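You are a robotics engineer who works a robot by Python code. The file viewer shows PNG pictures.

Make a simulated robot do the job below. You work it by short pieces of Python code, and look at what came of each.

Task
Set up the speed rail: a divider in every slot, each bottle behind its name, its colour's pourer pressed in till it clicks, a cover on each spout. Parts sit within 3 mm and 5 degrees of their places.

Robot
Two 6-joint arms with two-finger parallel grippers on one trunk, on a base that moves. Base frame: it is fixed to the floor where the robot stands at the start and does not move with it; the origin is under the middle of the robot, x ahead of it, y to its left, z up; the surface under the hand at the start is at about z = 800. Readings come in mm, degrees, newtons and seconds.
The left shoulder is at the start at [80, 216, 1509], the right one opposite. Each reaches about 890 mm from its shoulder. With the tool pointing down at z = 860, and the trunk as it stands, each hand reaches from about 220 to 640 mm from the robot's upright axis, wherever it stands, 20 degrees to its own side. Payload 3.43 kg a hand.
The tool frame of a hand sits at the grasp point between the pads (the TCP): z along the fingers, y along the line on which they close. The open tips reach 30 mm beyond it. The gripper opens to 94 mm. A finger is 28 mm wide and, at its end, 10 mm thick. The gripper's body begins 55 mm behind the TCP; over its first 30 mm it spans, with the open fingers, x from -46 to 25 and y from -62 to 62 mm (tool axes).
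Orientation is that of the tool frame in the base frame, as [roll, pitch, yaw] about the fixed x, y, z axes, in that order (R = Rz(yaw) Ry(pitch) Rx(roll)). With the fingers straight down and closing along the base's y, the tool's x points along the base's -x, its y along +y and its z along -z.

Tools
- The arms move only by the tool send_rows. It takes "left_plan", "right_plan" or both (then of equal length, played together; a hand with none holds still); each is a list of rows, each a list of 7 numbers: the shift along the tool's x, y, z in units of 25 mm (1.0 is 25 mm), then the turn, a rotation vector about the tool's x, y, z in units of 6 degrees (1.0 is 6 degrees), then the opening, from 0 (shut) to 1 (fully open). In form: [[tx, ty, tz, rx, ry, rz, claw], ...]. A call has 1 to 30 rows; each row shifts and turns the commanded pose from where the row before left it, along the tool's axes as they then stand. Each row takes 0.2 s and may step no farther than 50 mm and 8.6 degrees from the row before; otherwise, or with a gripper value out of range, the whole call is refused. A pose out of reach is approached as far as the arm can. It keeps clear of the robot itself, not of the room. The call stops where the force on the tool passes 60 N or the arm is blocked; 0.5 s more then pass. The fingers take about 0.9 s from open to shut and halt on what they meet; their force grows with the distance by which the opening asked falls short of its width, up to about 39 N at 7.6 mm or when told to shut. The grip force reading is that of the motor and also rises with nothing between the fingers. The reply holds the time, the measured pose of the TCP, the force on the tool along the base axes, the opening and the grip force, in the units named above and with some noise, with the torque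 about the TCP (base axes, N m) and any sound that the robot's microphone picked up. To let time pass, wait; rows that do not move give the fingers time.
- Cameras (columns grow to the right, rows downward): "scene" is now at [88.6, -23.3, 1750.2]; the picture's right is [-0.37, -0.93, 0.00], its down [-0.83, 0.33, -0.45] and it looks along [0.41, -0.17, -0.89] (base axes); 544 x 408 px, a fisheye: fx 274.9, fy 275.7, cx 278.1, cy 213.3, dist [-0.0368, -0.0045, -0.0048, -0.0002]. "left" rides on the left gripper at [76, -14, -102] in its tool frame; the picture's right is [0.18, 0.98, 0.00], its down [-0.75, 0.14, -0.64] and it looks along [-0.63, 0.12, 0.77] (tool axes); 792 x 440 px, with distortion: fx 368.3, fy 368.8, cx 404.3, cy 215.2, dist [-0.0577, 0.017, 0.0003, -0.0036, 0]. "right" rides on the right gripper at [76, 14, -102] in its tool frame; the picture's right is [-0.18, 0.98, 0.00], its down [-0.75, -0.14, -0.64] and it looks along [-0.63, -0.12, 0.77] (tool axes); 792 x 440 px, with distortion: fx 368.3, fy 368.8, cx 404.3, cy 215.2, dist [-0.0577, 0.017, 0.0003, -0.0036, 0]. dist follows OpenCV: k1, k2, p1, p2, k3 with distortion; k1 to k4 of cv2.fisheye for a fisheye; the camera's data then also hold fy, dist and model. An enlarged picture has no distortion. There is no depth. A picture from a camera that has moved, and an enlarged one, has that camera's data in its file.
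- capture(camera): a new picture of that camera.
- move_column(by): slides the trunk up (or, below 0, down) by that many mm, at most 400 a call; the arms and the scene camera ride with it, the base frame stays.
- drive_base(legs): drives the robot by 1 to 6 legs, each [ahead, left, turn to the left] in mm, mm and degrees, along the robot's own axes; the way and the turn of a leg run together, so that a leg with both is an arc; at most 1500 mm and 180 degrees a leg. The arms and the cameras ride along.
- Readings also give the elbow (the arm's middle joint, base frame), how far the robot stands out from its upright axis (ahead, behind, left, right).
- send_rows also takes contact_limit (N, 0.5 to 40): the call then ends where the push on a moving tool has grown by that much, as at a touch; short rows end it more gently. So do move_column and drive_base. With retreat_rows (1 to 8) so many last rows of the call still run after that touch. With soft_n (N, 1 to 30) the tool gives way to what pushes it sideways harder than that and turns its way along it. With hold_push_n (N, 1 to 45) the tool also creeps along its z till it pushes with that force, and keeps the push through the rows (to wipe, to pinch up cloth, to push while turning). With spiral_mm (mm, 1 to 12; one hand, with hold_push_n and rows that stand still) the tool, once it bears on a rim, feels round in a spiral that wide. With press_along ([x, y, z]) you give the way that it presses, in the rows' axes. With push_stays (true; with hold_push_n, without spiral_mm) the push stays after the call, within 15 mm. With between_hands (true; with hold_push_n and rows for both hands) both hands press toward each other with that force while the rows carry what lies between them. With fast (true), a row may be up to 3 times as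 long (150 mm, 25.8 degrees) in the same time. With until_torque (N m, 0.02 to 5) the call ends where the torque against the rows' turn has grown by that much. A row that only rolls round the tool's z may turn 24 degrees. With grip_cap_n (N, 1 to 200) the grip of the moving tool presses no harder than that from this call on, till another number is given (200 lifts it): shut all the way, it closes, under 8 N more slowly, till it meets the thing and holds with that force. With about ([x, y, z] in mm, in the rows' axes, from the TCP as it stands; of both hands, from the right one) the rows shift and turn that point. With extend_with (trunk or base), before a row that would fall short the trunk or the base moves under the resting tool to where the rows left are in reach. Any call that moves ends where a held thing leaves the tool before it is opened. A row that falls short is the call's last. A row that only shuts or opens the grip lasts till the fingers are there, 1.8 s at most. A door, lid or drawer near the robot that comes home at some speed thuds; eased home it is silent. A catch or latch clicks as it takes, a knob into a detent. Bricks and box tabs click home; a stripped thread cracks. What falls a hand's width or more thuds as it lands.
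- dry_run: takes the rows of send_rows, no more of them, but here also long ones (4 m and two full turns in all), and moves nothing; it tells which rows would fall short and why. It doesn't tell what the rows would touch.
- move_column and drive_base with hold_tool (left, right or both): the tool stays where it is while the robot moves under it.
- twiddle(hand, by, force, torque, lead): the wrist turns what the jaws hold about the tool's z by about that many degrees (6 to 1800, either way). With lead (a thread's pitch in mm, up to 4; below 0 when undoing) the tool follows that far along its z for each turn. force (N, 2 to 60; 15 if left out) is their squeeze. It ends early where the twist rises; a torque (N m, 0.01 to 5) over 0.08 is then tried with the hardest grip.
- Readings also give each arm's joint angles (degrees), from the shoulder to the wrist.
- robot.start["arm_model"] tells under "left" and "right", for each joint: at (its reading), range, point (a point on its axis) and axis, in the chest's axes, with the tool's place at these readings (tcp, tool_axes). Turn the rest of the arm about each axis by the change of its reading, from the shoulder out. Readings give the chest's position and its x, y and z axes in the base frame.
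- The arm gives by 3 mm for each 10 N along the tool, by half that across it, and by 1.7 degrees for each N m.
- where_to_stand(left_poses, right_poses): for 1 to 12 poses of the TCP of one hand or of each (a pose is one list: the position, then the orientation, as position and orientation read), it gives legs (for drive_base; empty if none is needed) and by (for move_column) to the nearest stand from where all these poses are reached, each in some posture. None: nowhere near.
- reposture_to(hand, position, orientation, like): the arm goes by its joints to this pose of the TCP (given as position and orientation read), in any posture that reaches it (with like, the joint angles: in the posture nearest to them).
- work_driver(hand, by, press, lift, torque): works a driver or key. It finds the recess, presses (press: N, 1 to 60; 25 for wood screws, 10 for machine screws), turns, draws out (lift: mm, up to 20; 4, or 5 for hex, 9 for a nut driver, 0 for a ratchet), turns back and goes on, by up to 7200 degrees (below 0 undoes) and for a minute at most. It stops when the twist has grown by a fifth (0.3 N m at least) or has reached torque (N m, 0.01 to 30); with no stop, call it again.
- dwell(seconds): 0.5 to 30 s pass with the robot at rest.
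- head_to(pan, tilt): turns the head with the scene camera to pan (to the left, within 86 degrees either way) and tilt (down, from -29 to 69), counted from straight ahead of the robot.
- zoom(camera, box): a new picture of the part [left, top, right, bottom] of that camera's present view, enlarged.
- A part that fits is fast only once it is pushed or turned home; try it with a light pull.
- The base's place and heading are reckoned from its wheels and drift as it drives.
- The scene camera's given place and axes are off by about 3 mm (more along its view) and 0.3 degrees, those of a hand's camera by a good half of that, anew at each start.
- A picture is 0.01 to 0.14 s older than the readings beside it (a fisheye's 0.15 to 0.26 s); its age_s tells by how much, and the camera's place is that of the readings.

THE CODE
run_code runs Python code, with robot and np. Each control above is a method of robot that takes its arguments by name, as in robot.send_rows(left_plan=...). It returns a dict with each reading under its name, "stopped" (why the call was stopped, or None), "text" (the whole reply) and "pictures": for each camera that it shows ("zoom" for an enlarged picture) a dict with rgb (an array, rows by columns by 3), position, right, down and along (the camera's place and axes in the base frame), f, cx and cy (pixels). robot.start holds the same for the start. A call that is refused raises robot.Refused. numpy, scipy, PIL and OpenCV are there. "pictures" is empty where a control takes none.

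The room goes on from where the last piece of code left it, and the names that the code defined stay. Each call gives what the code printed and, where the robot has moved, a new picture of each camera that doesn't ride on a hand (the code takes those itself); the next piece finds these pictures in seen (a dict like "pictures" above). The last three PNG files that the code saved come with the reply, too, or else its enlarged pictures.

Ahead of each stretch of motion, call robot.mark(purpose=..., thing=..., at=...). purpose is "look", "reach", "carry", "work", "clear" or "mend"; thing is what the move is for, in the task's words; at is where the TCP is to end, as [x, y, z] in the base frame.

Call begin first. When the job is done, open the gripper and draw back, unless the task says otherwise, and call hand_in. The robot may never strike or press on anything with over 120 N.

Request:
begin()

```text
The code runs in /workdir/runs/start0.
t: 0.0
left_position: [632.7, 79.4, 1105.4]
left_orientation: [180.0, -0.1, 179.9]
left_ft_force: [1.3, -0.9, -0.2]
left_wrist_torque: [-0.02, 0.02, 0.0]
left_width: 93.8
left_gripper_force: 0.1
left_joint angles: [-13.9, 38.7, 0.0, 68.9, 0.0, -107.6, 13.9]
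left_elbow: [330.1, 154.4, 1249.6]
right_position: [518.0, -384.7, 1072.9]
right_orientation: [-179.9, 0.0, 180.0]
right_ft_force: [0.7, -0.2, -0.3]
right_wrist_torque: [0.01, 0.05, -0.01]
right_width: 94.0
right_gripper_force: 0.0
right_joint angles: [21.1, 20.7, 0.0, 93.1, 0.0, -113.9, -21.1]
right_elbow: [231.4, -271.0, 1181.3]
trunk travel left (down, up): [-840.0, 0.0]
robot x, y, heading: [-1.6, 0.6, -0.4]
stands out: [679.0, 332.0, 304.0, 446.0]
chest position: [-0.6, -0.7, 1508.4]
chest axes: [[1.0, 0.0, -0.0003], [0.0, 1.0, 0.0001], [0.0003, -0.0001, 1.0]]
head pan, tilt: [-21.8, 63.5]
at 0 s; pictures: scene
```

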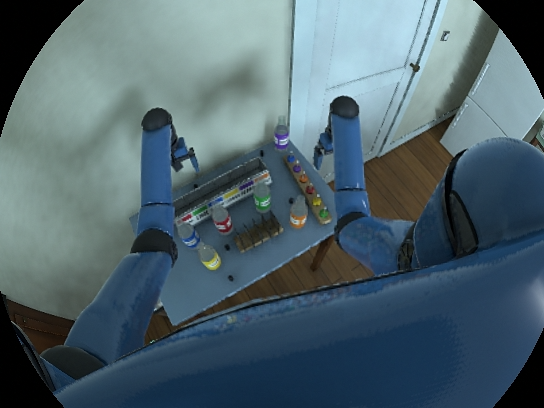

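```python
from PIL import Image
import cv2, os
print(robot.start.keys())
print(robot.start['arm_model'])
def save(p,name):
    Image.fromarray(np.asarray(p['rgb']).astype(np.uint8)).save(name)
z=robot.zoom(camera='scene',box=[150,100,350,300])
print(z['text'])
p=z['pictures']['zoom']; print({k:v for k,v in p.items() if k!='rgb'}, p['rgb'].shape)
save(p,'z0.png')
for c in ['left','right']:
    r=robot.capture(camera=c); p=r['pictures'][c]; save(p,c+'0.png'); print({k:v for k,v in p.items() if k!='rgb'})
```

```text
dict_keys(['stopped', 'text', 't', 'left_position', 'left_orientation', 'left_ft_force', 'left_wrist_torque', 'left_width', 'left_gripper_force', 'left_joint angles', 'left_elbow', 'right_position', 'right_orientation', 'right_ft_force', 'right_wrist_torque', 'right_width', 'right_gripper_force', 'right_joint angles', 'right_elbow', 'trunk travel left (down, up)', 'robot x, y, heading', 'stands out', 'chest position', 'chest axes', 'head pan, tilt', 'pictures', 'arm_model'])
{'left': {'at': [-13.91, 38.7, 0.0, 68.93, -0.01, -107.63, 13.9], 'range': [[-107.0, 107.0], [-66.0, 124.0], [0.0, 0.0], [2.0, 147.0], [-164.0, 164.0], [-115.0, 115.0], [-172.0, 172.0]], 'point': [[79.5, 215.7, 102.1], [79.6, 215.7, 0.2], [145.6, 199.4, -84.6], [327.7, 154.3, -259.4], [432.6, 128.3, -263.9], [632.3, 78.8, -198.4], [632.3, 78.8, -268.4]], 'axis': [[-0.0003, 0.0001, 1.0], [-0.2404, -0.9707, 0.0], [0.0, 0.0, 0.0], [-0.2404, -0.9707, 0.0], [-0.925, 0.2291, -0.3032], [-0.2404, -0.9707, -0.0002], [-0.0003, -0.0001, 1.0]], 'slides': [False, False, False, False, False, False, False], 'tcp': [632.4, 78.8, -403.4], 'tool_axes': [[-1.0, 0.0001, -0.0003], [0.0001, 1.0, 0.0001], [0.0003, 0.0001, -1.0]]}, 'right': {'at': [21.06, 20.74, 0.0, 93.13, -0.01, -113.87, -21.06], 'range': [[-107.0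, 107.0], [-66.0, 124.0], [0.0, 0.0], [2.0, 147.0], [-164.0, 164.0], [-115.0, 115.0], [-172.0, 172.0]], 'point': [[79.5, -215.5, 102.1], [79.6, -215.5, 0.2], [115.5, -229.4, -101.4], [231.7, -274.1, -325.6], [332.4, -312.9, -318.2], [516.7, -383.8, -230.8], [516.7, -383.9, -300.8]], 'axis': [[0.0003, -0.0001, -1.0], [-0.3594, -0.9332, 0.0], [0.0, 0.0, 0.0], [-0.3594, -0.9332, 0.0], [0.8532, -0.3286, 0.405], [-0.3594, -0.9332, 0.0], [0.0003, -0.0002, -1.0]], 'slides': [False, False, False, False, False, False, False], 'tcp': [516.7, -383.9, -435.8], 'tool_axes': [[-1.0, 0.0, -0.0003], [0.0, 1.0, -0.0002], [0.0003, -0.0002, -1.0]]}}
2.35 times; it has an f, cx and cy of its own
{'position': array([  88.6,  -23.3, 1750.2]), 'right': array([-0.3715, -0.9284,  0.    ]), 'down': array([-0.8307,  0.3323, -0.4466]), 'along': array([ 0.4146, -0.1659, -0.8947]), 'f': 646.5, 'cx': 356.1, 'cy': 312.4, 'age_s': 0.222} (544, 544, 3)
{'position': array([ 557.8,   66.4, 1205.7]), 'right': array([-1.827e-01,  9.831e-01,  2.000e-04]), 'down': array([0.754 , 0.1399, 0.6418]), 'along': array([ 0.6311,  0.1174, -0.7668]), 'f': 368.3, 'cx': 404.3, 'cy': 215.2, 'fy': 368.8, 'dist': array([-0.0577,  0.017 ,  0.0003, -0.0036,  0.    ]), 'model': 'radial', 'age_s': 0.024}
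{'position': array([ 439.9, -369.6, 1175.5]), 'right': array([1.846e-01, 9.828e-01, 6.000e-04]), 'down': array([ 0.7538, -0.142 ,  0.6416]), 'along': array([ 0.6306, -0.1179, -0.7671]), 'f': 368.3, 'cx': 404.3, 'cy': 215.2, 'fy': 368.8, 'dist': array([-0.0577,  0.017 ,  0.0003, -0.0036,  0.    ]), 'model': 'radial', 'age_s': 0.021}
at 0 s; pictures: z0.png, left0.png, right0.png
```

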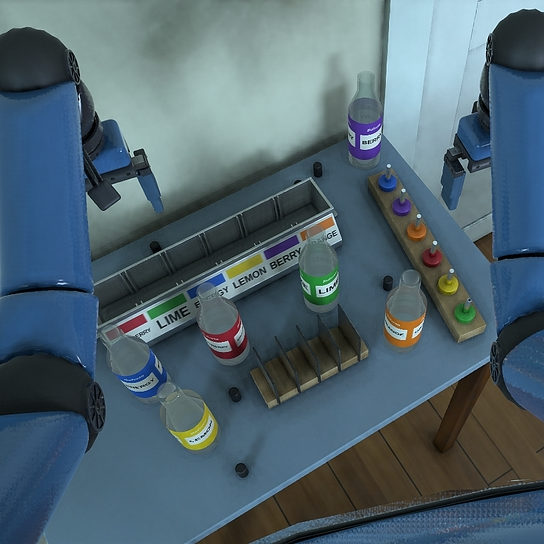

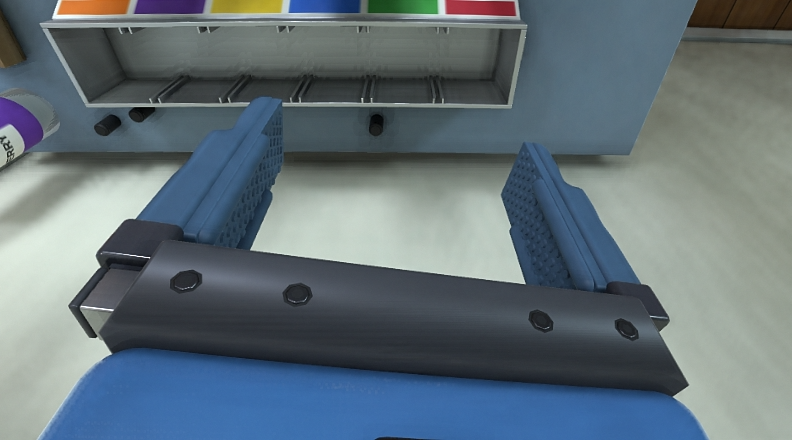

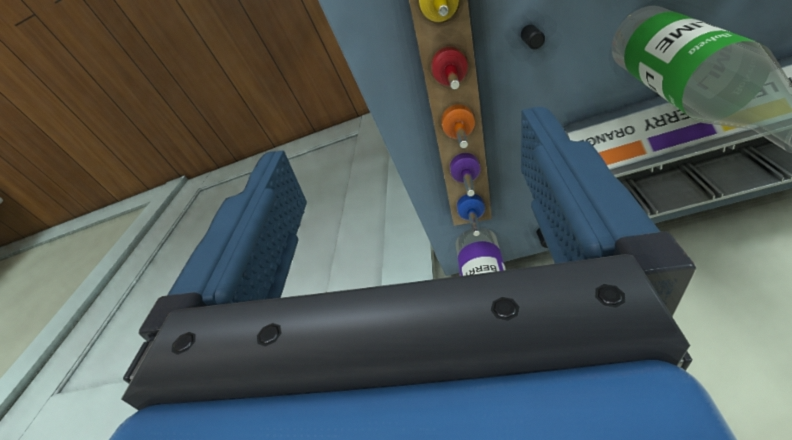

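```python
Z={}
def zoom(name,box,cam='scene'):
    z=robot.zoom(camera=cam,box=box); p=z['pictures']['zoom']; Z[name]=p; save(p,name+'.png'); print(name,z['text'],p['rgb'].shape,p['f'],p['cx'],p['cy']); return p
zoom('railL',[165,170,245,250]); zoom('railR',[215,130,295,210]); zoom('rack',[220,190,300,270])
```

```text
railL 6.13 times; it has an f, cx and cy of its own (544, 544, 3) 1686.0 748.0 293.6
railR 6.44 times; it has an f, cx and cy of its own (544, 544, 3) 1770.4 430.4 564.9
rack 6.61 times; it has an f, cx and cy of its own (544, 544, 3) 1817.4 396.7 157.2
at 0 s; pictures: railL.png, railR.png, rack.png
```

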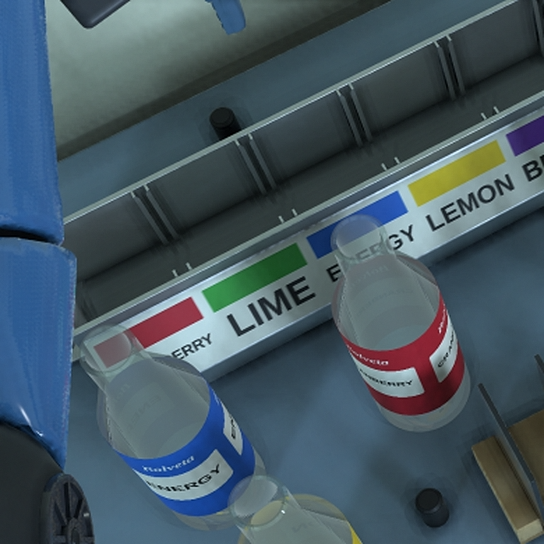

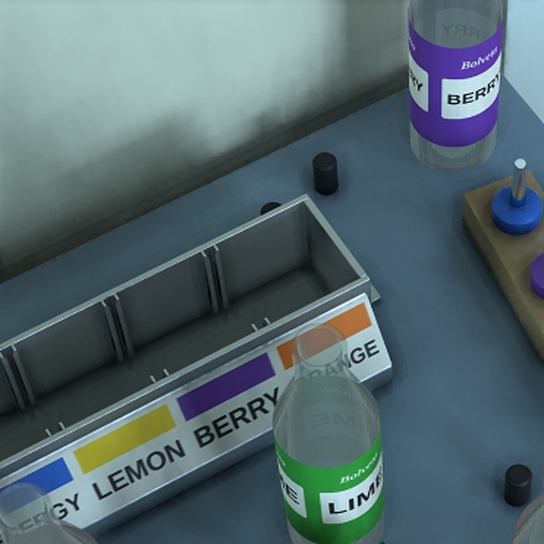

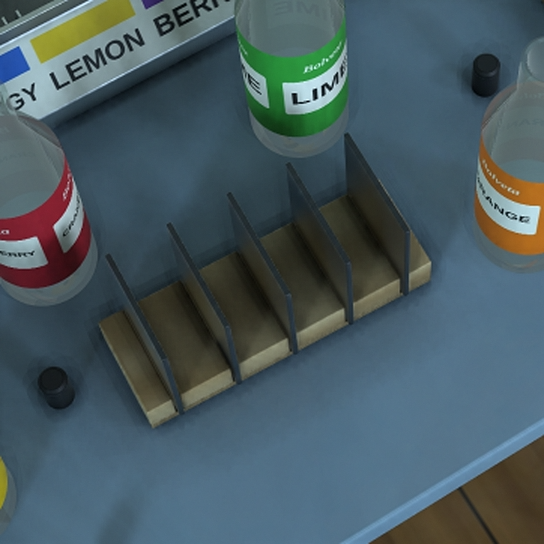

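```python
zoom('pour',[270,145,350,235]); zoom('far',[240,105,310,175]); zoom('near',[165,210,255,300])
```

```text
pour 5.79 times; it has an f, cx and cy of its own (544, 544, 3) 1592.8 76.9 414.9
far 7.06 times; it has an f, cx and cy of its own (544, 544, 3) 1939.6 295.4 815.3
near 5.29 times; it has an f, cx and cy of its own (544, 544, 3) 1455.3 666.7 26.2
at 0 s; pictures: pour.png, far.png, near.png
```

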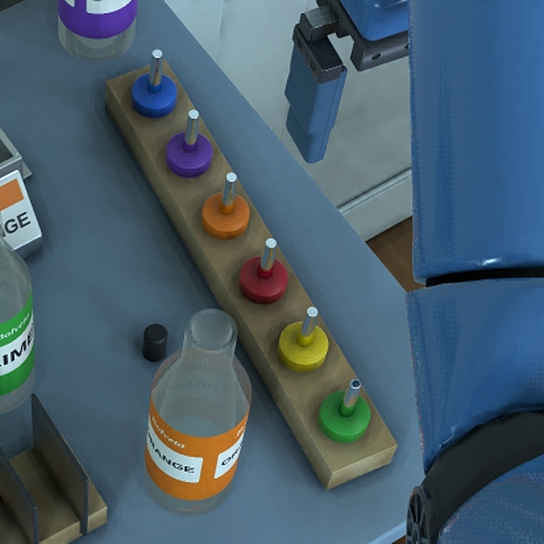

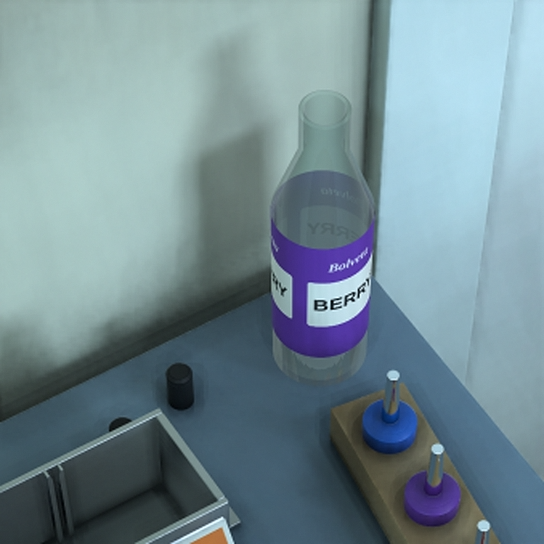

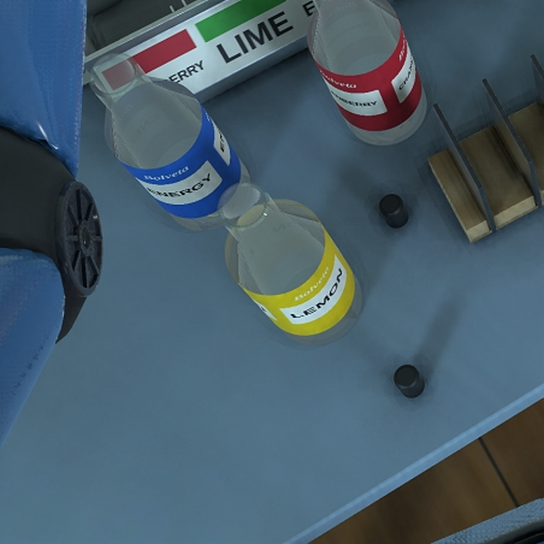

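```python
from scipy.spatial.transform import Rotation as Rot
from scipy.optimize import least_squares
def ray(p,u,v):
    if 'dist' in p and p.get('model')=='radial':
        K=np.array([[p['f'],0,p['cx']],[0,p['fy'],p['cy']],[0,0,1]])
        x,y=cv2.undistortPoints(np.array([[[u,v]]],float),K,np.array(p['dist']))[0,0]
    elif 'dist' in p:
        K=np.array([[p['f'],0,p['cx']],[0,p['fy'],p['cy']],[0,0,1]])
        x,y=cv2.fisheye.undistortPoints(np.array([[[u,v]]],float),K,np.array(p['dist']))[0,0]
    else:
        x=(u-p['cx'])/p['f']; y=(v-p['cy'])/p.get('fy',p['f'])
    d=x*np.array(p['right'])+y*np.array(p['down'])+np.array(p['along'])
    return np.array(p['position'],float), d/np.linalg.norm(d)
def proj(p,P):
    P=np.atleast_2d(np.array(P,float))-p['position']
    R=np.array([p['right'],p['down'],p['along']])
    c=P@R.T
    if 'dist' in p and p.get('model')=='radial':
        K=np.array([[p['f'],0,p['cx']],[0,p['fy'],p['cy']],[0,0,1]])
        o=cv2.projectPoints(c.reshape(-1,1,3),np.zeros(3),np.zeros(3),K,np.array(p['dist']))[0].reshape(-1,2)
    elif 'dist' in p:
        K=np.array([[p['f'],0,p['cx']],[0,p['fy'],p['cy']],[0,0,1]])
        o=cv2.fisheye.projectPoints(c.reshape(-1,1,3),np.zeros(3),np.zeros(3),K,np.array(p['dist']))[0].reshape(-1,2)
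    else:
        o=np.stack([c[:,0]/c[:,2]*p['f']+p['cx'],c[:,1]/c[:,2]*p.get('fy',p['f'])+p['cy']],1)
    return o if len(o)>1 else o[0]
def onz(p,u,v,z):
    o,d=ray(p,u,v); return o+d*(z-o[2])/d[2]
def tri(*obs):
    A=np.zeros((3,3));b=np.zeros(3);rs=[]
    for p,u,v in obs:
        o,d=ray(p,u,v);M=np.eye(3)-np.outer(d,d);A+=M;b+=M@o;rs.append((o,M))
    X=np.linalg.solve(A,b)
    return X.round(1),[round(float(np.linalg.norm(M@(X-o))),1) for o,M in rs]
np.set_printoptions(suppress=True,precision=2,linewidth=150)
zoom('Lrail1',[20,0,300,155],'left'); zoom('Lrail2',[270,0,550,155],'left'); zoom('Rpour',[380,0,580,280],'right')
```

```text
Lrail1 2.69 times; it has an f, cx and cy of its own (441, 792, 3) 989.8 1072.2 602.8
Lrail2 2.73 times; it has an f, cx and cy of its own (441, 792, 3) 1007.3 376.5 605.4
Rpour 1.53 times; it has an f, cx and cy of its own (441, 792, 3) 563.3 274.9 339.9
at 0 s; pictures: Lrail1.png, Lrail2.png, Rpour.png
```

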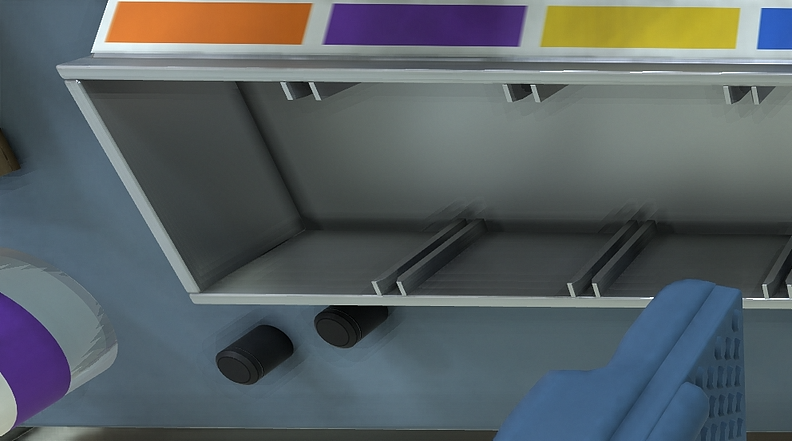

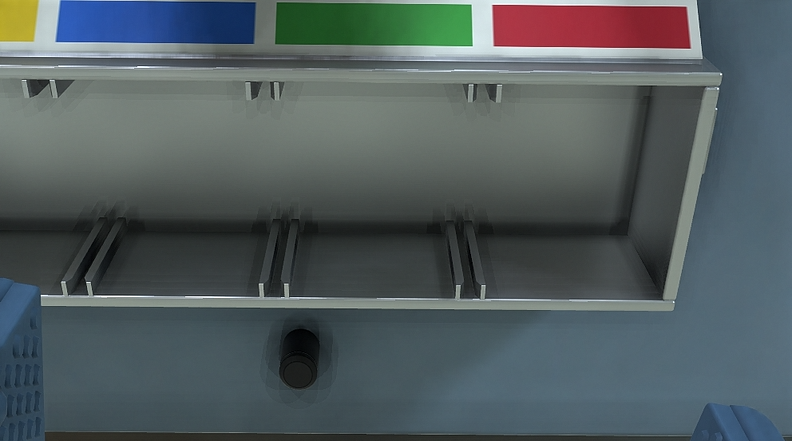

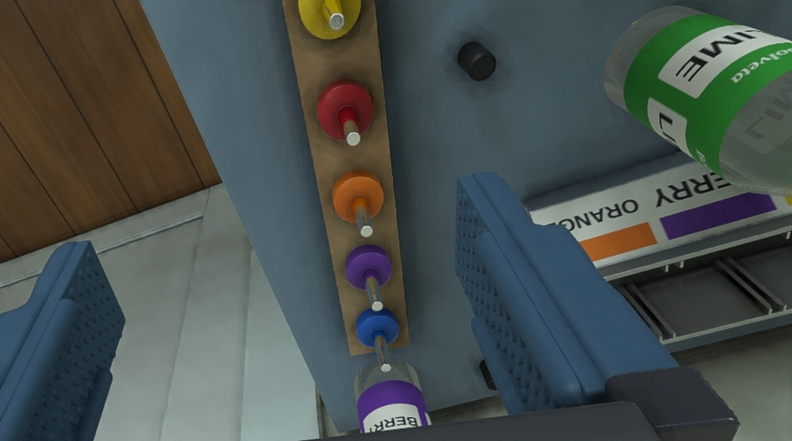

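```python
print('far right corner',tri((Z['Lrail1'],191,303),(Z['railR'],307,195)))
print('near right corner',tri((Z['Lrail1'],57,66),(Z['railR'],371,280)))
print('floor far right',tri((Z['Lrail1'],304,229),(Z['railR'],310,264)))
print('cover A top',tri((Z['Lrail1'],235,367),(Z['railR'],325,160)))
print('cover B top',tri((Z['Lrail1'],334,327),(Z['railR'],271,209)))
print('cover C top',tri((Z['Lrail2'],297,373),(Z['railL'],222,117)))
print('cover D top',tri((Z['Rpour'],481,66),(Z['pour'],155,333)))
for n,a,b in [('blue',(386,367),(157,54)),('purple',(377,306),(193,115)),('orange',(366,231),(232,177)),('red',(352,138),(271,243)),('yellow',(337,21),(313,312))]:
    print(n,'tip',tri((Z['Rpour'],*a),(Z['pour'],*b)))
for n,a,b in [('blue',(378,329),(154,93)),('purple',(369,269),(189,152)),('orange',(358,197),(226,211)),('red',(346,112),(264,276))]:
    print(n,'collar',tri((Z['Rpour'],*a),(Z['pour'],*b)))
print('rack corner',tri((Z['Rpour'],409,345),(Z['pour'],107,82)))
```

```text
far right corner (array([ 753.3, -208. ,  878.5]), [2.7, 2.7])
near right corner (array([ 681.5, -222. ,  875.7]), [2.7, 2.7])
floor far right (array([ 747.6, -203.6,  817.9]), [2.2, 2.2])
cover A top (array([ 806.6, -237.3,  835.5]), [4.2, 4.2])
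cover B top (array([ 778.7, -190.2,  839.6]), [4.7, 4.7])
cover C top (array([733.2,  69.4, 865.2]), [0.2, 0.2])
cover D top (array([ 551.4, -266.9,  823.9]), [3.5, 3.5])
blue tip (array([ 734.2, -341.5,  870.2]), [2.0, 2.0])
purple tip (array([ 676.4, -343.8,  870.8]), [2.0, 2.0])
orange tip (array([ 616.5, -346.3,  875.2]), [2.7, 2.7])
red tip (array([ 558.3, -348.4,  877.8]), [3.1, 3.1])
yellow tip (array([ 500.1, -349.9,  883.1]), [2.5, 2.5])
blue collar (array([ 733.3, -341.1,  827.3]), [2.5, 2.5])
purple collar (array([ 674.6, -343.5,  829.4]), [2.9, 2.9])
orange collar (array([ 614.8, -345.8,  835.8]), [4.0, 4.0])
red collar (array([ 557.2, -347.5,  839.5]), [3.2, 3.2])
rack corner (array([ 761.5, -316.2,  819.1]), [2.0, 2.0])
at 0 s; pictures: none, as the robot has not moved
```

```python
S0=robot.start['pictures']['scene']
zoom('wide',[120,100,360,340]); 
Z['z0']=robot.zoom(camera='scene',box=[150,100,350,300])['pictures']['zoom']
p=Z['z0']
for n,uv in dict(tblfarR=(380,136),edge1=(490,360),edge2=(200,540),far1=(95,262),far2=(340,150),right1=(480,255)).items(): print(n,onz(p,*uv,800))
L0=robot.capture(camera='left')['pictures']['left']; R0=robot.capture(camera='right')['pictures']['right']
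print('table far left',onz(L0,630,154,800),onz(L0,695,2,800),onz(L0,30,152,800))
for zz in (870,878):
  print(zz,[onz(Z[a],u,v,zz) for a,u,v in [('Lrail1',191,303),('Lrail1',57,66),('Lrail2',674,309),('Lrail2',722,73)]])
print('bottle bottoms')
for n,a,uv in [('berry','far',(320,345)),('orange','pour',(194,470)),('lime','rack',(298,112)),('cran','railL',(421,385)),('energy','near',(205,185)),('lemon','near',(312,295))]:
    print(n,onz(Z[a],*uv,800))
for n,a,uv in [('berry','far',(325,107)),('orange','pour',(211,331)),('lime','railR',(321,348)),('cran','railL',(357,238)),('energy','near',(114,76)),('lemon','near',(243,205))]:
    print(n,'top',onz(Z[a],*uv,980),onz(Z[a],*uv,1000))
```

```text
wide 1.80 times; it has an f, cx and cy of its own (544, 544, 3) 495.6 370.1 253.5
tblfarR [ 860.13 -380.95  800.  ]
edge1 [ 371.84 -365.16  800.  ]
edge2 [279.97 135.   800.  ]
far1 [784.1  179.08 800.  ]
far2 [ 856.67 -298.04  800.  ]
right1 [ 552.18 -438.17  800.  ]
table far left [737.12 396.91 800.  ] [564.97 365.15 800.  ] [ 874.8  -366.26  800.  ]
870 [array([ 755.22, -213.02,  870.  ]), array([ 681.1 , -224.66,  870.  ]), array([682.61, 195.18, 870.  ]), array([609.38, 181.94, 870.  ])]
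878 [array([ 750.52, -206.36,  878.  ]), array([ 678.17, -217.73,  878.  ]), array([679.63, 192.11, 878.  ]), array([608.15, 179.19, 878.  ])]
bottle bottoms
berry [ 827.23 -335.33  800.  ]
orange [ 462.93 -255.76  800.  ]
lime [ 578.37 -156.37  800.  ]
cran [545.26   9.97 800.  ]
energy [533.58 142.78 800.  ]
lemon [430.6   95.09 800.  ]
berry top [ 838.45 -340.62  980.  ] [ 818.98 -332.38 1000.  ]
orange top [ 466.18 -254.55  980.  ] [ 456.37 -248.54 1000.  ]
lime top [ 583.12 -160.14  980.  ] [ 570.28 -156.59 1000.  ]
cran top [550.86  10.35 980.  ] [ 538.86    9.48 1000.  ]
energy top [534.87 144.34 980.  ] [ 523.28  139.99 1000.  ]
lemon top [429.83  94.49 980.  ] [ 420.97   91.43 1000.  ]
at 0 s; pictures: wide.png
```

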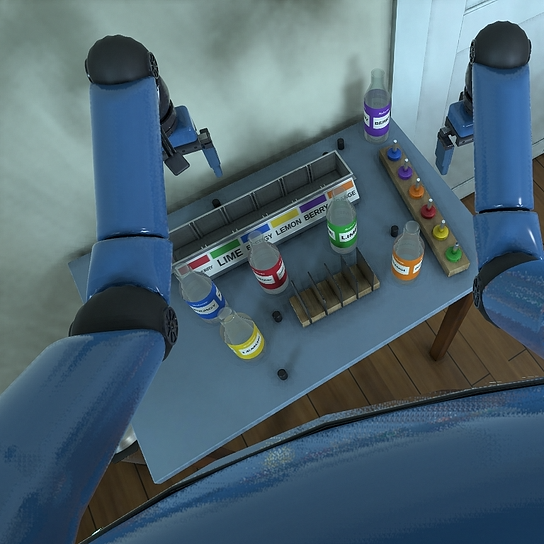

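```python
import time
def ori(yaw=0,pitch=0):
    # yaw: heading of the hand (0 = camera toward the robot, closing along y); pitch: fingers tipped forward
    R0=np.array([[-1,0,0],[0,1,0],[0,0,-1.]])
    return Rot.from_euler('z',yaw,degrees=True).as_matrix()@Rot.from_euler('y',-pitch,degrees=True).as_matrix()@R0
def rpy(R): return Rot.from_matrix(R).as_euler('xyz',degrees=True)
def Rof(o): return Rot.from_euler('xyz',o,degrees=True).as_matrix()
def pose(p,R): return [float(x) for x in list(p)+list(rpy(R))]
for extra in ([],[[830,-338,975]],[[900,-338,975]],[[950,-338,975]],[[1000,-338,975]],[[1050,-338,975]]):
    rp=[pose(p,ori(10)) for p in [[710,-178,1085],[806,-237,835],[779,-190,835]]+extra]
    lp=[pose(p,ori(10)) for p in [[765,70,835]]]
    try:
        r=robot.where_to_stand(left_poses=lp,right_poses=rp); print(extra,r['text'])
    except Exception as e: print(e)
for x in (800,850,900,950,1000,1100):
    r=robot.where_to_stand(right_poses=[pose([x,-200,900],ori(10))]); print(x,r['text'])
```

```text
[] legs: None
by: None
[[830, -338, 975]] legs: None
by: None
[[900, -338, 975]] legs: None
by: None
[[950, -338, 975]] legs: None
by: None
[[1000, -338, 975]] legs: None
by: None
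[[1050, -338, 975]] legs: None
by: None
800 legs: [[150.0, -75.0, 0.0], [0.0, 0.0, 15.0]]
by: -200.0
850 legs: [[150.0, -75.0, 0.0], [0.0, 0.0, 30.0]]
by: -200.0
900 legs: [[150.0, -150.0, 0.0], [0.0, 0.0, 60.0]]
by: -200.0
950 legs: [[150.0, -150.0, 0.0], [0.0, 0.0, 60.0]]
by: -200.0
1000 legs: None
by: None
1100 legs: [[1200.0, 450.0, 0.0], [0.0, 0.0, -15.0]]
by: -100.0
at 0 s; pictures: scene
```

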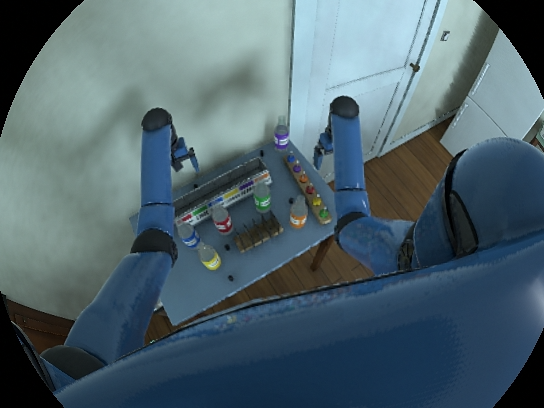

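```python
TH=np.radians(10.2); eu=np.array([np.cos(TH),np.sin(TH),0]); ev=np.array([-np.sin(TH),np.cos(TH),0]); ez=np.array([0,0,1.])
def T(P): P=np.array(P,float); return np.array([P@eu,P@ev,P[2]])
def B(u,v,z): return u*eu+v*ev+z*ez
print('leg foot',T(onz(Z['wide'],437,356,0)))
print('wall foot',T(onz(L0,740,30,0)),T(onz(L0,700,28,0)),T(onz(L0,785,30,0)), 'door foot',T(onz(R0,330,128,0)),T(onz(R0,100,205,0)))
print('table',[T(onz(Z['wide'],*a,800)) for a in [(157,483),(478,288),(388,113),(72,262)]])
AM=robot.start['arm_model']
def fk(h,q):
    m=AM[h]; Tm=np.eye(4); pts=[]
    for i in range(7):
        a=np.array(m['axis'][i],float); p=np.array(m['point'][i],float)
        pts.append((Tm@np.r_[p,1])[:3])
        if np.linalg.norm(a)<.5: continue
        R=Rot.from_rotvec(a/np.linalg.norm(a)*np.radians(q[i]-m['at'][i])).as_matrix()
        X=np.eye(4);X[:3,:3]=R;X[:3,3]=p-R@p; Tm=Tm@X
    return (Tm@np.r_[m['tcp'],1])[:3], Tm[:3,:3]@np.array(m['tool_axes']).T, pts
def ik(h,p,R,q0=None):
    # p,R in chest axes
    m=AM[h]; idx=[0,1,3,4,5,6]; q0=np.array(m['at'] if q0 is None else q0,float)
    def f(x):
        q=q0.copy();q[idx]=x;pp,RR,_=fk(h,q)
        return np.r_[pp-p,200*Rot.from_matrix(RR@R.T).as_rotvec()]
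    s=least_squares(f,q0[idx]); q=q0.copy(); q[idx]=s.x
    return q,np.linalg.norm(s.fun)
tests=[('right','berry',(755,-478,975)),('right','berryup',(755,-478,1075)),('right','covA',(755,-377,833)),('left','covC',(757,-66,833)),('right','bluepour',(662,-466,855)),('right','greenpour',(372,-424,855)),
('right','capOr',(665,-301,1085)),('right','capLem',(665,-167,1085)),('left','capCran',(665,34,1085)),('right','capCran',(665,34,1085)),('left','nearcov',(330,-40,833)),('right','orange',(410,-334,1010)),('left','lemon',(440,17,1010)),('right','div',(665,-268,885)),('left','div',(665,0,885)),('right','divpick',(425,-250,885))]
for bu,bv,H in [(100,-130,1508),(100,-130,1390)]:
    print(bu,bv,H)
    for h,n,p in tests:
        q,e=ik(h,np.array(p)-[bu,bv,H],ori(0)); print('  ',h,n,q.round(0),round(e,1))
```

```text
leg foot [ 349.4  -487.39    0.  ]
wall foot [ 811.   1020.82    0.  ] [809.05 888.6    0.  ] [ 807.74 1166.07    0.  ] door foot [ 824.66 -891.39    0.  ] [  783.65 -1953.16     0.  ]
table [array([303.24, 261.12, 800.  ]), array([ 299.08, -437.16,  800.  ]), array([ 793.93, -535.61,  800.  ]), array([803.83, 257.77, 800.  ])]
100 -130 1508
   right berry [ 13.  47.   0.  31.  -0. -77. -13.] 0.0
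   right berryup [ 13.  42.   0.  57.  -0. -99. -13.] 0.0
   right covA [  3.  43.   0.  12.   0. -48.  -3.] 48.1
   left covC [-15.  44.   0.  12.  -0. -47.  15.] 61.2
   right bluepour [ 14.  31.   0.  36.  -0. -67. -14.] 0.0
   right greenpour [ 22. -21.   0. 100.  -0. -79. -22.] 0.0
   right capOr [  -5.   24.    0.   90.    0. -114.    5.] 0.0
   right capLem [ -20.   29.    0.   82.    0. -111.   20.] 0.0
   left capCran [  -6.   24.    0.   90.   -0. -114.    6.] 0.0
   right capCran [-38.  49.   0.  47.   0. -95.  38.] 0.0
   left nearcov [-40. -22.   0.  96.   0. -75.  40.] 0.0
   right orange [  -3.  -19.    0.  127.    0. -108.    3.] 0.0
   left lemon [ -15.  -13.    0.  122.    0. -109.   15.] 0.0
   right div [ -9.  26.   0.  51.   0. -77.   9.] 0.0
   left div [-10.  26.   0.  51.  -0. -77.  10.] 0.0
   right divpick [-21. -14.   0. 100.   0. -86.  21.] 0.0
100 -130 1390
   right berry [  13.   43.    0.   60.   -0. -102.  -13.] 0.0
   right berryup [  13.   47.    0.   70.   -0. -117.  -13.] 0.0
   right covA [  3.  44.   0.  31.   0. -75.  -3.] 0.0
   left covC [-15.  53.   0.  12.  -0. -65.  15.] 6.9
   right bluepour [ 14.  23.   0.  71.  -0. -94. -14.] 0.0
   right greenpour [  22.  -24.    0.  123.   -0. -100.  -22.] 0.0
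   right capOr [  -5.   33.    0.   99.    0. -132.    5.] 0.0
   right capLem [ -20.   37.    0.   92.    0. -129.   20.] 0.0
   left capCran [  -6.   33.    0.   99.   -0. -132.    6.] 0.0
   right capCran [ -38.   52.    0.   61.    0. -113.   38.] 0.0
   left nearcov [-40. -26.   0. 121.   0. -95.  40.] 0.0
   right orange [  -3.  -10.    0.  143.    0. -133.    3.] 0.0
   left lemon [ -15.   -4.    0.  137.    0. -133.   15.] 0.0
   right div [  -9.   22.    0.   78.    0. -100.    9.] 0.0
   left div [ -10.   23.    0.   78.   -0. -100.   10.] 0.0
   right divpick [ -21.  -14.    0.  121.    0. -108.   21.] 0.0
at 0 s; pictures: none, as the robot has not moved
```

```python
PRE=dict(Z); PRE['L0']=L0; PRE['R0']=R0
robot.mark(purpose='reach',thing='speed rail',at=[float(x) for x in B(737,-41,1105)])
r=robot.drive_base(legs=[[115,-110,10.2]])
print(r['text'])
for i in range(4):
    c=robot.capture(camera='left'); print(c['text'], c['pictures']['left']['position'],c['pictures']['left']['along'],c['pictures']['left']['right'])
print(c.keys())
L1=c['pictures']['left']; R1=robot.capture(camera='right')['pictures']['right']; save(L1,'L1.png'); save(R1,'R1.png')
```

```text
t: 2.4
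left_position: [735.5, 92.0, 1103.4]
left_orientation: [179.9, -0.1, -169.8]
left_ft_force: [-1.0, 0.6, 0.9]
left_wrist_torque: [-0.02, -0.03, -0.03]
left_width: 93.8
left_gripper_force: 0.1
left_joint angles: [-13.9, 38.8, 0.0, 68.8, 0.0, -107.5, 13.9]
left_elbow: [423.1, 111.7, 1249.7]
right_position: [703.3, -383.4, 1071.3]
right_orientation: [-180.0, 0.0, -169.8]
right_ft_force: [0.1, 0.4, -0.1]
right_wrist_torque: [-0.03, 0.03, 0.0]
right_width: 94.0
right_gripper_force: 0.1
right_joint angles: [21.0, 20.7, 0.0, 93.1, 0.0, -113.9, -21.0]
right_elbow: [400.5, -326.1, 1182.8]
trunk travel left (down, up): [-840.0, 0.0]
robot x, y, heading: [120.1, -97.1, 10.4]
stands out: [681.0, 412.0, 360.0, 447.0]
chest position: [126.9, -97.8, 1509.3]
chest axes: [[0.9842, 0.1773, -0.0014], [-0.1773, 0.9842, 0.0009], [0.0015, -0.0006, 1.0]]
head pan, tilt: [-21.8, 63.5]
taken [ 662.4   64.7 1204.3] [ 0.6   0.23 -0.77] [-0.36  0.93  0.  ]
taken [ 662.4   64.7 1204.3] [ 0.6   0.23 -0.77] [-0.36  0.93  0.  ]
taken [ 662.4   64.7 1204.3] [ 0.6   0.23 -0.77] [-0.36  0.93  0.  ]
taken [ 662.4   64.7 1204.3] [ 0.6   0.23 -0.77] [-0.36  0.93  0.  ]
dict_keys(['stopped', 'text', 'taken', 'pictures'])
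at 2 s; pictures: scene, L1.png, R1.png
```

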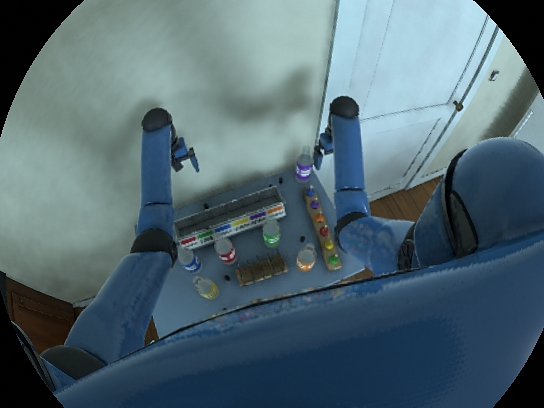

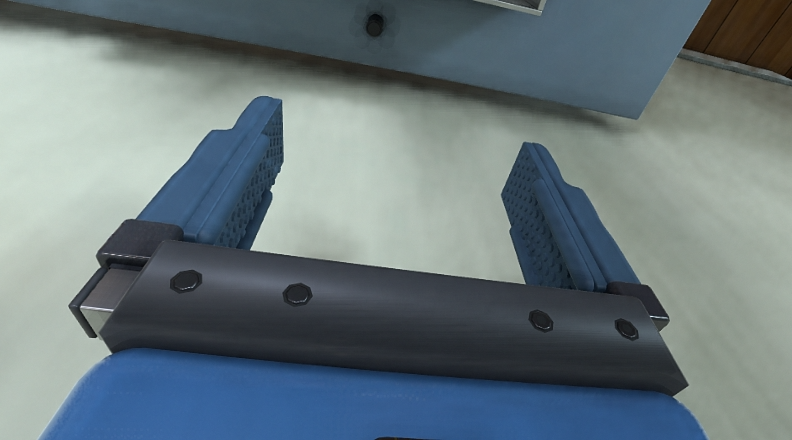

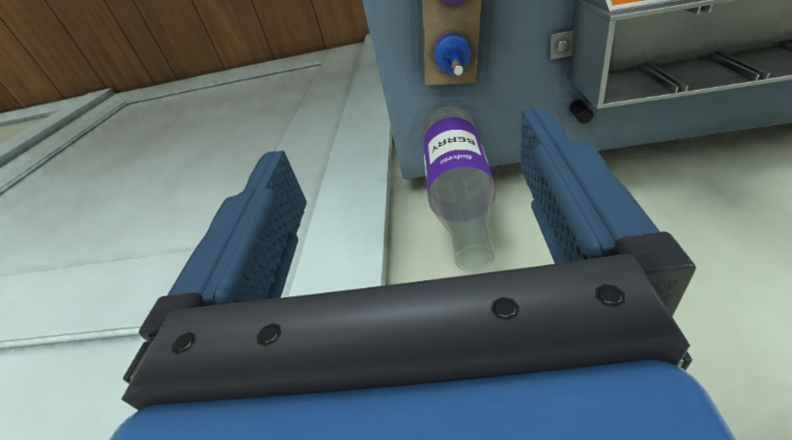

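```python
Z={}
zoom('a_railL',[170,185,240,255]); zoom('a_railR',[225,170,295,240]); zoom('a_rack',[222,225,292,295])
_=[zoom('a_far',[265,140,335,210]),zoom('a_pour',[285,205,355,275]),zoom('a_near',[170,240,240,310])]
Z['L1']=L1;Z['R1']=R1
def show(*names):
    for n in names: save(Z[n],'v_'+n+'.png')
show('a_railL','a_railR','a_rack')
```

```text
a_railL 7.02 times; it has an f, cx and cy of its own (544, 544, 3) 1929.3 812.9 220.6
a_railR 7.38 times; it has an f, cx and cy of its own (544, 544, 3) 2029.4 409.3 335.3
a_rack 7.37 times; it has an f, cx and cy of its own (544, 544, 3) 2025.6 436.2 -86.6
a_far 7.38 times; it has an f, cx and cy of its own (544, 544, 3) 2029.4 102.6 565.5
a_pour 7.37 times; it has an f, cx and cy of its own (544, 544, 3) 2025.6 -51.4 64.7
a_near 6.60 times; it has an f, cx and cy of its own (544, 544, 3) 1814.3 797.8 -172.6
at 2 s; pictures: v_a_railL.png, v_a_railR.png, v_a_rack.png
```

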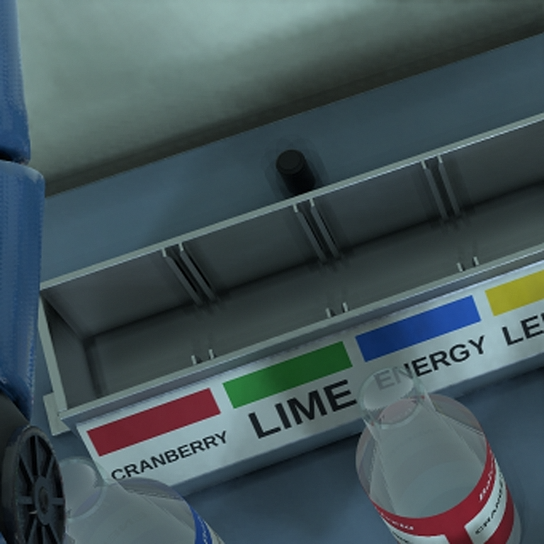

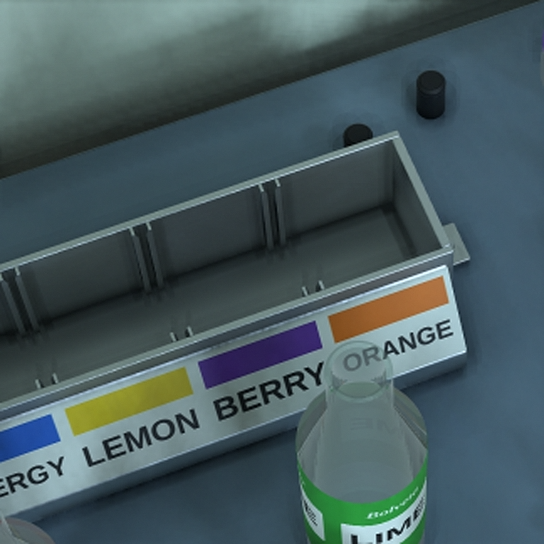

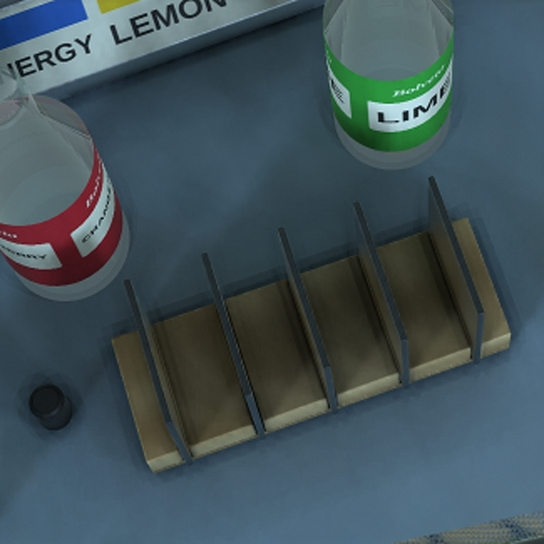

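```python
show('a_far','a_pour','a_near')
```

```text
at 2 s; pictures: v_a_far.png, v_a_pour.png, v_a_near.png
```

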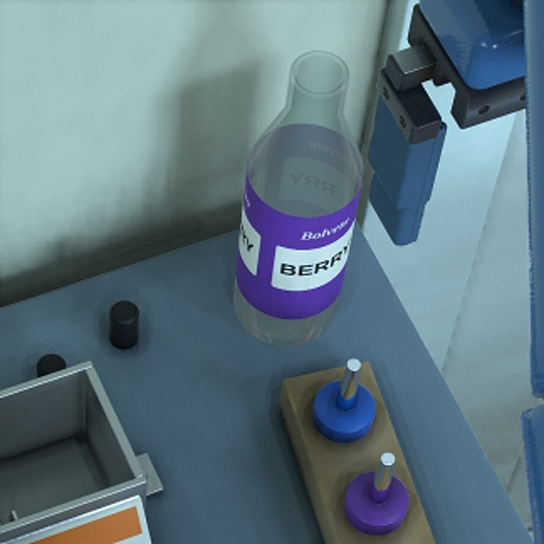

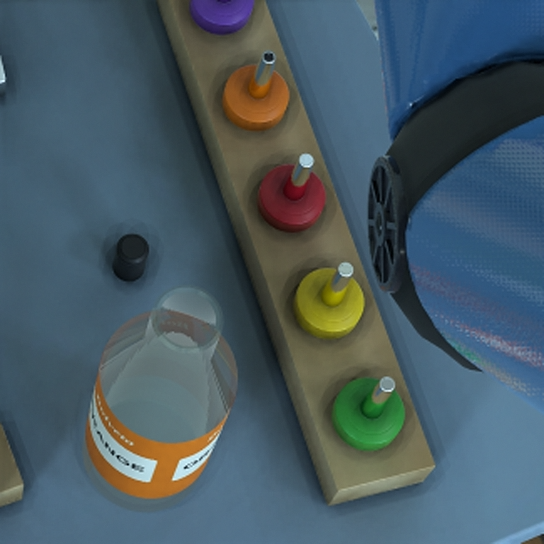

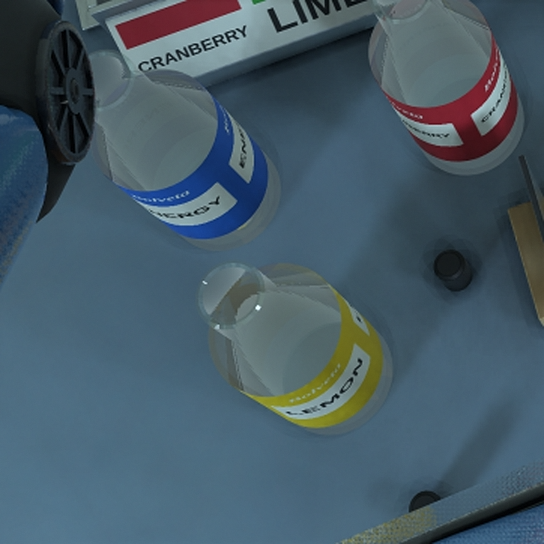

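```python
zoom('a_Lc',[330,0,570,100],'left'); zoom('a_Rr',[540,0,792,140],'right'); zoom('a_Rb',[380,0,620,280],'right')
```

```text
a_Lc 3.20 times; it has an f, cx and cy of its own (441, 792, 3) 1180.4 241.0 761.6
a_Rr 2.87 times; it has an f, cx and cy of its own (441, 792, 3) 1057.4 -395.6 657.1
a_Rb 1.52 times; it has an f, cx and cy of its own (441, 792, 3) 559.9 243.2 339.8
at 2 s; pictures: a_Lc.png, a_Rr.png, a_Rb.png
```

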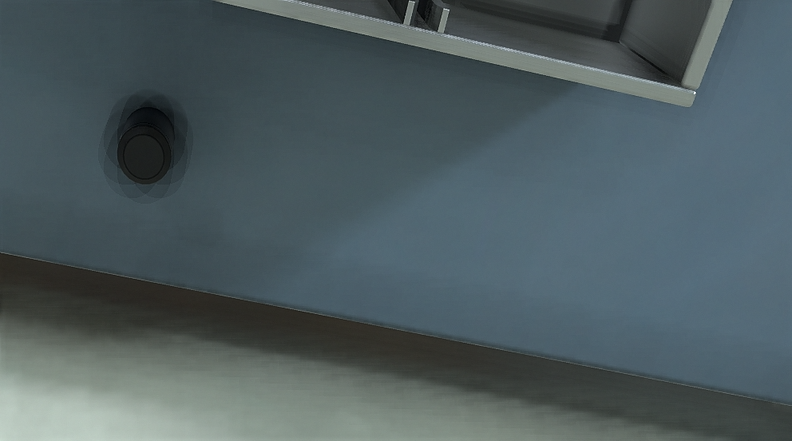

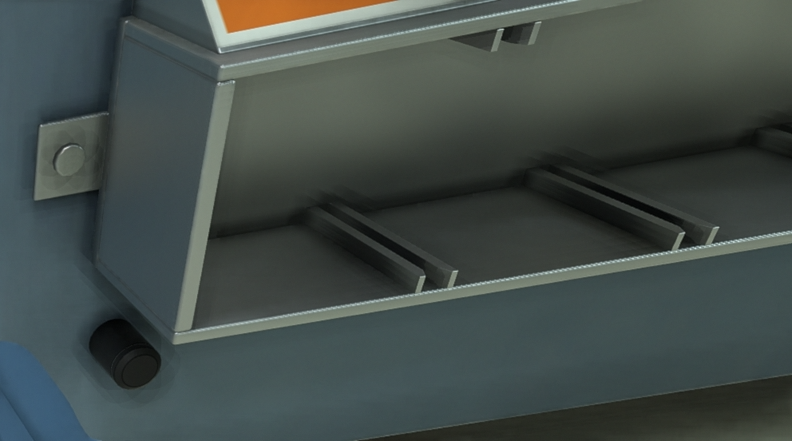

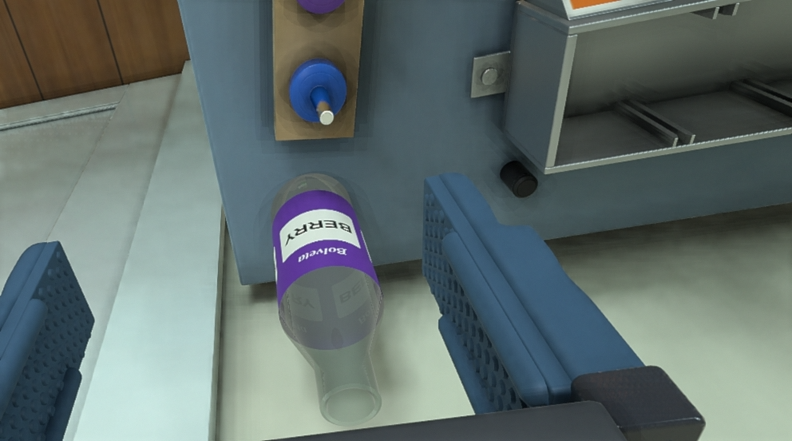

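```python
PIC={}
for k,v in PRE.items():
    cam='left' if k.startswith('L') else 'right' if k.startswith('R') else 'scene'
    PIC['0'+k]=dict(v,cam=cam,stand=0)
for k,v in Z.items():
    cam='left' if k in('L1','a_Lc') else 'right' if k in('R1','a_Rr','a_Rb') else 'scene'
    PIC[k]=dict(v,cam=cam,stand=1)
OBS={
'railFR':[('0Lrail1',191,303),('0railR',307,195),('a_railR',397,131),('a_Rr',176,344),('a_far',91,361)],
'railFL':[('0Lrail2',674,309),('a_Lc',693,106),('a_railL',38,286)],
'covA':[('0Lrail1',235,367),('0railR',325,160),('a_railR',431,81),('a_Rr',138,370),('a_far',124,311)],
'covB':[('0Lrail1',334,327),('0railR',271,209),('a_railR',358,134)],
'covC':[('0Lrail2',297,373),('0railL',222,117),('a_railL',291,163),('a_Lc',144,157)],
'covD':[('0Rpour',481,66),('0pour',155,333),('a_pour',132,248)],
'covE':[('0near',392,205),('a_near',451,266),('a_rack',47,402),('0rack',52,380)],
'covF':[('0near',407,377),('a_near',425,506)],
'tblue':[('0Rpour',386,367),('0pour',157,54),('0far',393,375),('a_far',354,365),('a_Rb',326,117)],
'tpurple':[('0Rpour',377,306),('0pour',193,115),('a_far',387,459)],
'torange':[('0Rpour',366,231),('0pour',232,177),('a_pour',269,59)],
'tred':[('0Rpour',352,138),('0pour',271,243),('a_pour',306,161)],
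'tyellow':[('0Rpour',337,21),('0pour',313,312),('a_pour',346,270)],
'tgreen':[('0pour',356,384),('a_pour',387,384)],
'berrytop':[('0far',325,107),('a_far',319,72),('a_Rb',350,405)],
'orTR':[('0Lrail1',107,42),('0railR',363,303),('a_railR',443,276),('a_Rr',227,33)],
'orTL':[('0Lrail1',303,44),('0railR',277,347),('a_railR',329,317)],
'puTR':[('0Lrail1',324,44),('0railR',267,352),('a_railR',316,321)],
'yeTL':[('0Lrail1',737,49),('0railR',74,450),('a_railR',65,410)],
'grTL':[('0Lrail2',472,45),('0railL',202,291),('a_railL',223,382)],
'reTL':[('0Lrail2',690,48),('a_railL',88,431)],
'tblFR':[('a_Rb',241,285),('0far',372,271)],
'tblFL':[('0L0',630,154),('L1',639,119)],
'prkFL':[('0Rpour',409,345),('0pour',107,82),('a_far',281,379),('a_Rb',354,137)],
'limetop':[('0railR',321,348),('a_railR',359,371)],
'orangetop':[('0pour',211,331),('a_pour',187,320)],
'lemontop':[('0near',243,205),('a_near',232,296)],
'crantop':[('0railL',357,238),('a_railL',393,400)],
}
CAL={'scene':np.zeros(6),'left':np.zeros(6),'right':np.zeros(6)}; DR=np.zeros(3)
def corr(p,cal=None,dr=None):
    cal=CAL if cal is None else cal; dr=DR if dr is None else dr
    c=cal[p['cam']]; R=np.array([p['right'],p['down'],p['along']]).T
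    U,_,Vt=np.linalg.svd(R); R=U@Vt
    pos=np.array(p['position'])+R@c[:3]; R=R@Rot.from_rotvec(np.radians(c[3:])).as_matrix()
    if p.get('stand',1)==0:
        Q=Rot.from_euler('z',dr[2],degrees=True).as_matrix(); pos=Q@pos+[dr[0],dr[1],0]; R=Q@R
    return dict(p,position=pos,right=R[:,0],down=R[:,1],along=R[:,2])
def pinhole(p,u,v):
    o,d=ray(p,u,v); R=np.array([p['right'],p['down'],p['along']]); c=np.linalg.solve(R.T,d); return c[:2]/c[2]
PTS={}
def ba(extra=None,verbose=True):
    global DR
    names=list(OBS); cams=['scene','left','right']
    for n in names:
        if n not in PTS: PTS[n]=tri(*[(corr(PIC[a]),u,v) for a,u,v in OBS[n]])[0]
    used=sorted({a for n in names for a,_,_ in OBS[n]})
    ob=[(i,a,pinhole(PIC[a],u,v),max(1.0/PIC[a]['f'],0.0004)) for i,n in enumerate(names) for a,u,v in OBS[n]]
    def unpack(x): return {c:x[6*i:6*i+6] for i,c in enumerate(cams)},x[18:21],x[21:].reshape(-1,3)
    def f(x):
        cal,dr,P=unpack(x); C={a:corr(PIC[a],cal,dr) for a in used}; res=[]
        for i,a,m,s in ob:
            c=C[a]; d=P[i]-c['position']; zc=d@c['along']; res+=[(d@c['right']/zc-m[0])/s,(d@c['down']/zc-m[1])/s]
        res+=list(cal['scene']/[2,2,3,.25,.25,.25])+list(cal['left']/[1.2,1.2,1.7,.15,.15,.15])+list(cal['right']/[1.2,1.2,1.7,.15,.15,.15])+list(dr/[4,4,.4])
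        if extra: res+=list(extra(dict(zip(names,P))))
        return np.array(res)
    x0=np.r_[np.concatenate([CAL[c] for c in cams]),DR,np.concatenate([PTS[n] for n in names])]
    s=least_squares(f,x0,loss='soft_l1',f_scale=2)
    cal,DR,P=unpack(s.x); CAL.update(cal); PTS.update(dict(zip(names,P)))
    if verbose:
        print(CAL,DR); k=0
        for n in names:
            m=len(OBS[n]); print(n,T(PTS[n]).round(1),np.hypot(*s.fun[k:k+2*m].reshape(-1,2).T).round(1)); k+=2*m
def ex(P):
    r=[]
    for g in (['covA','covB','covC','covD','covE','covF'],['tblue','tpurple','torange','tred','tyellow','tgreen'],['berrytop','limetop','orangetop','lemontop','crantop'],['railFR','railFL'],['tblFR','tblFL'],['orTR','orTL','puTR','yeTL','grTL','reTL']):
        z=np.array([P[n][2] for n in g if n in P]); r+=list((z-z.mean())/0.2)
    return r
ba(ex)
```

```text
{'scene': array([ 1.1 , -2.74,  0.17, -0.46,  0.14,  0.08]), 'left': array([ 0.46,  0.09,  0.53, -0.01, -0.16, -0.  ]), 'right': array([ 0.01, -0.71, -0.56,  0.17,  0.04, -0.14])} [ 0.15 -1.19  0.04]
railFR [ 705.1 -343.4  871.5] [0.3 2.4 1.2 1.5 1. ]
railFL [705.6  69.1 871.7] [1.1 1.3 6.1]
covA [ 750.4 -379.8  829.5] [  0.9   1.8   2.5 149.    2.4]
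covB [ 734.4 -331.6  829.4] [3.1 2.2 1.9]
covC [752.1 -65.6 829.4] [1.3 2.5 1.4 0.5]
covD [ 489.3 -359.5  829.3] [5.9 1.2 0.9]
covE [451.3 -58.  829.4] [0.9 1.7 1.  1.6]
covF [345.5 -13.5 829.4] [2.2 1.3]
tblue [ 649.6 -463.5  878.2] [0.9 0.7 1.4 1.  1.1]
tpurple [ 594.4 -456.1  878.1] [1.3 0.8 0.5]
torange [ 538.5 -449.1  878.1] [1.  1.  1.8]
tred [ 483.2 -441.7  878.1] [1.7 0.8 1. ]
tyellow [ 427.6 -434.2  878.2] [0.7 0.8 0.5]
tgreen [ 372.6 -426.8  878.1] [0.8 0.5]
berrytop [ 740.8 -473.6  995.4] [1.5 0.4 1.2]
orTR [ 627.  -336.3  855.5] [0.7 1.3 0.7 1. ]
orTL [ 627.1 -275.4  855.4] [0.5 0.1 1. ]
puTR [ 627.1 -268.8  855.4] [0.2 0.3 0.6]
yeTL [ 627.8 -139.6  855.4] [0.6 0.7 0.9]
grTL [628.2  -4.2 855.4] [1.3 1.8 1.6]
reTL [628.6  63.2 855.4] [0.8 1.3]
tblFR [ 774.9 -532.5  805.3] [19.   2.3]
tblFL [793.3 254.3 805.3] [0.4 0.3]
prkFL [ 682.4 -443.4  826.2] [1.7 1.1 0.8 1. ]
limetop [ 531.3 -257.8  995.3] [2.2 1.5]
orangetop [ 401.6 -328.1  995.3] [0.1 0.1]
lemontop [427.5  13.3 995.3] [1.3 0.9]
crantop [528.  -89.2 995.3] [2.7 1.7]
at 2 s; pictures: none, as the robot has not moved
```

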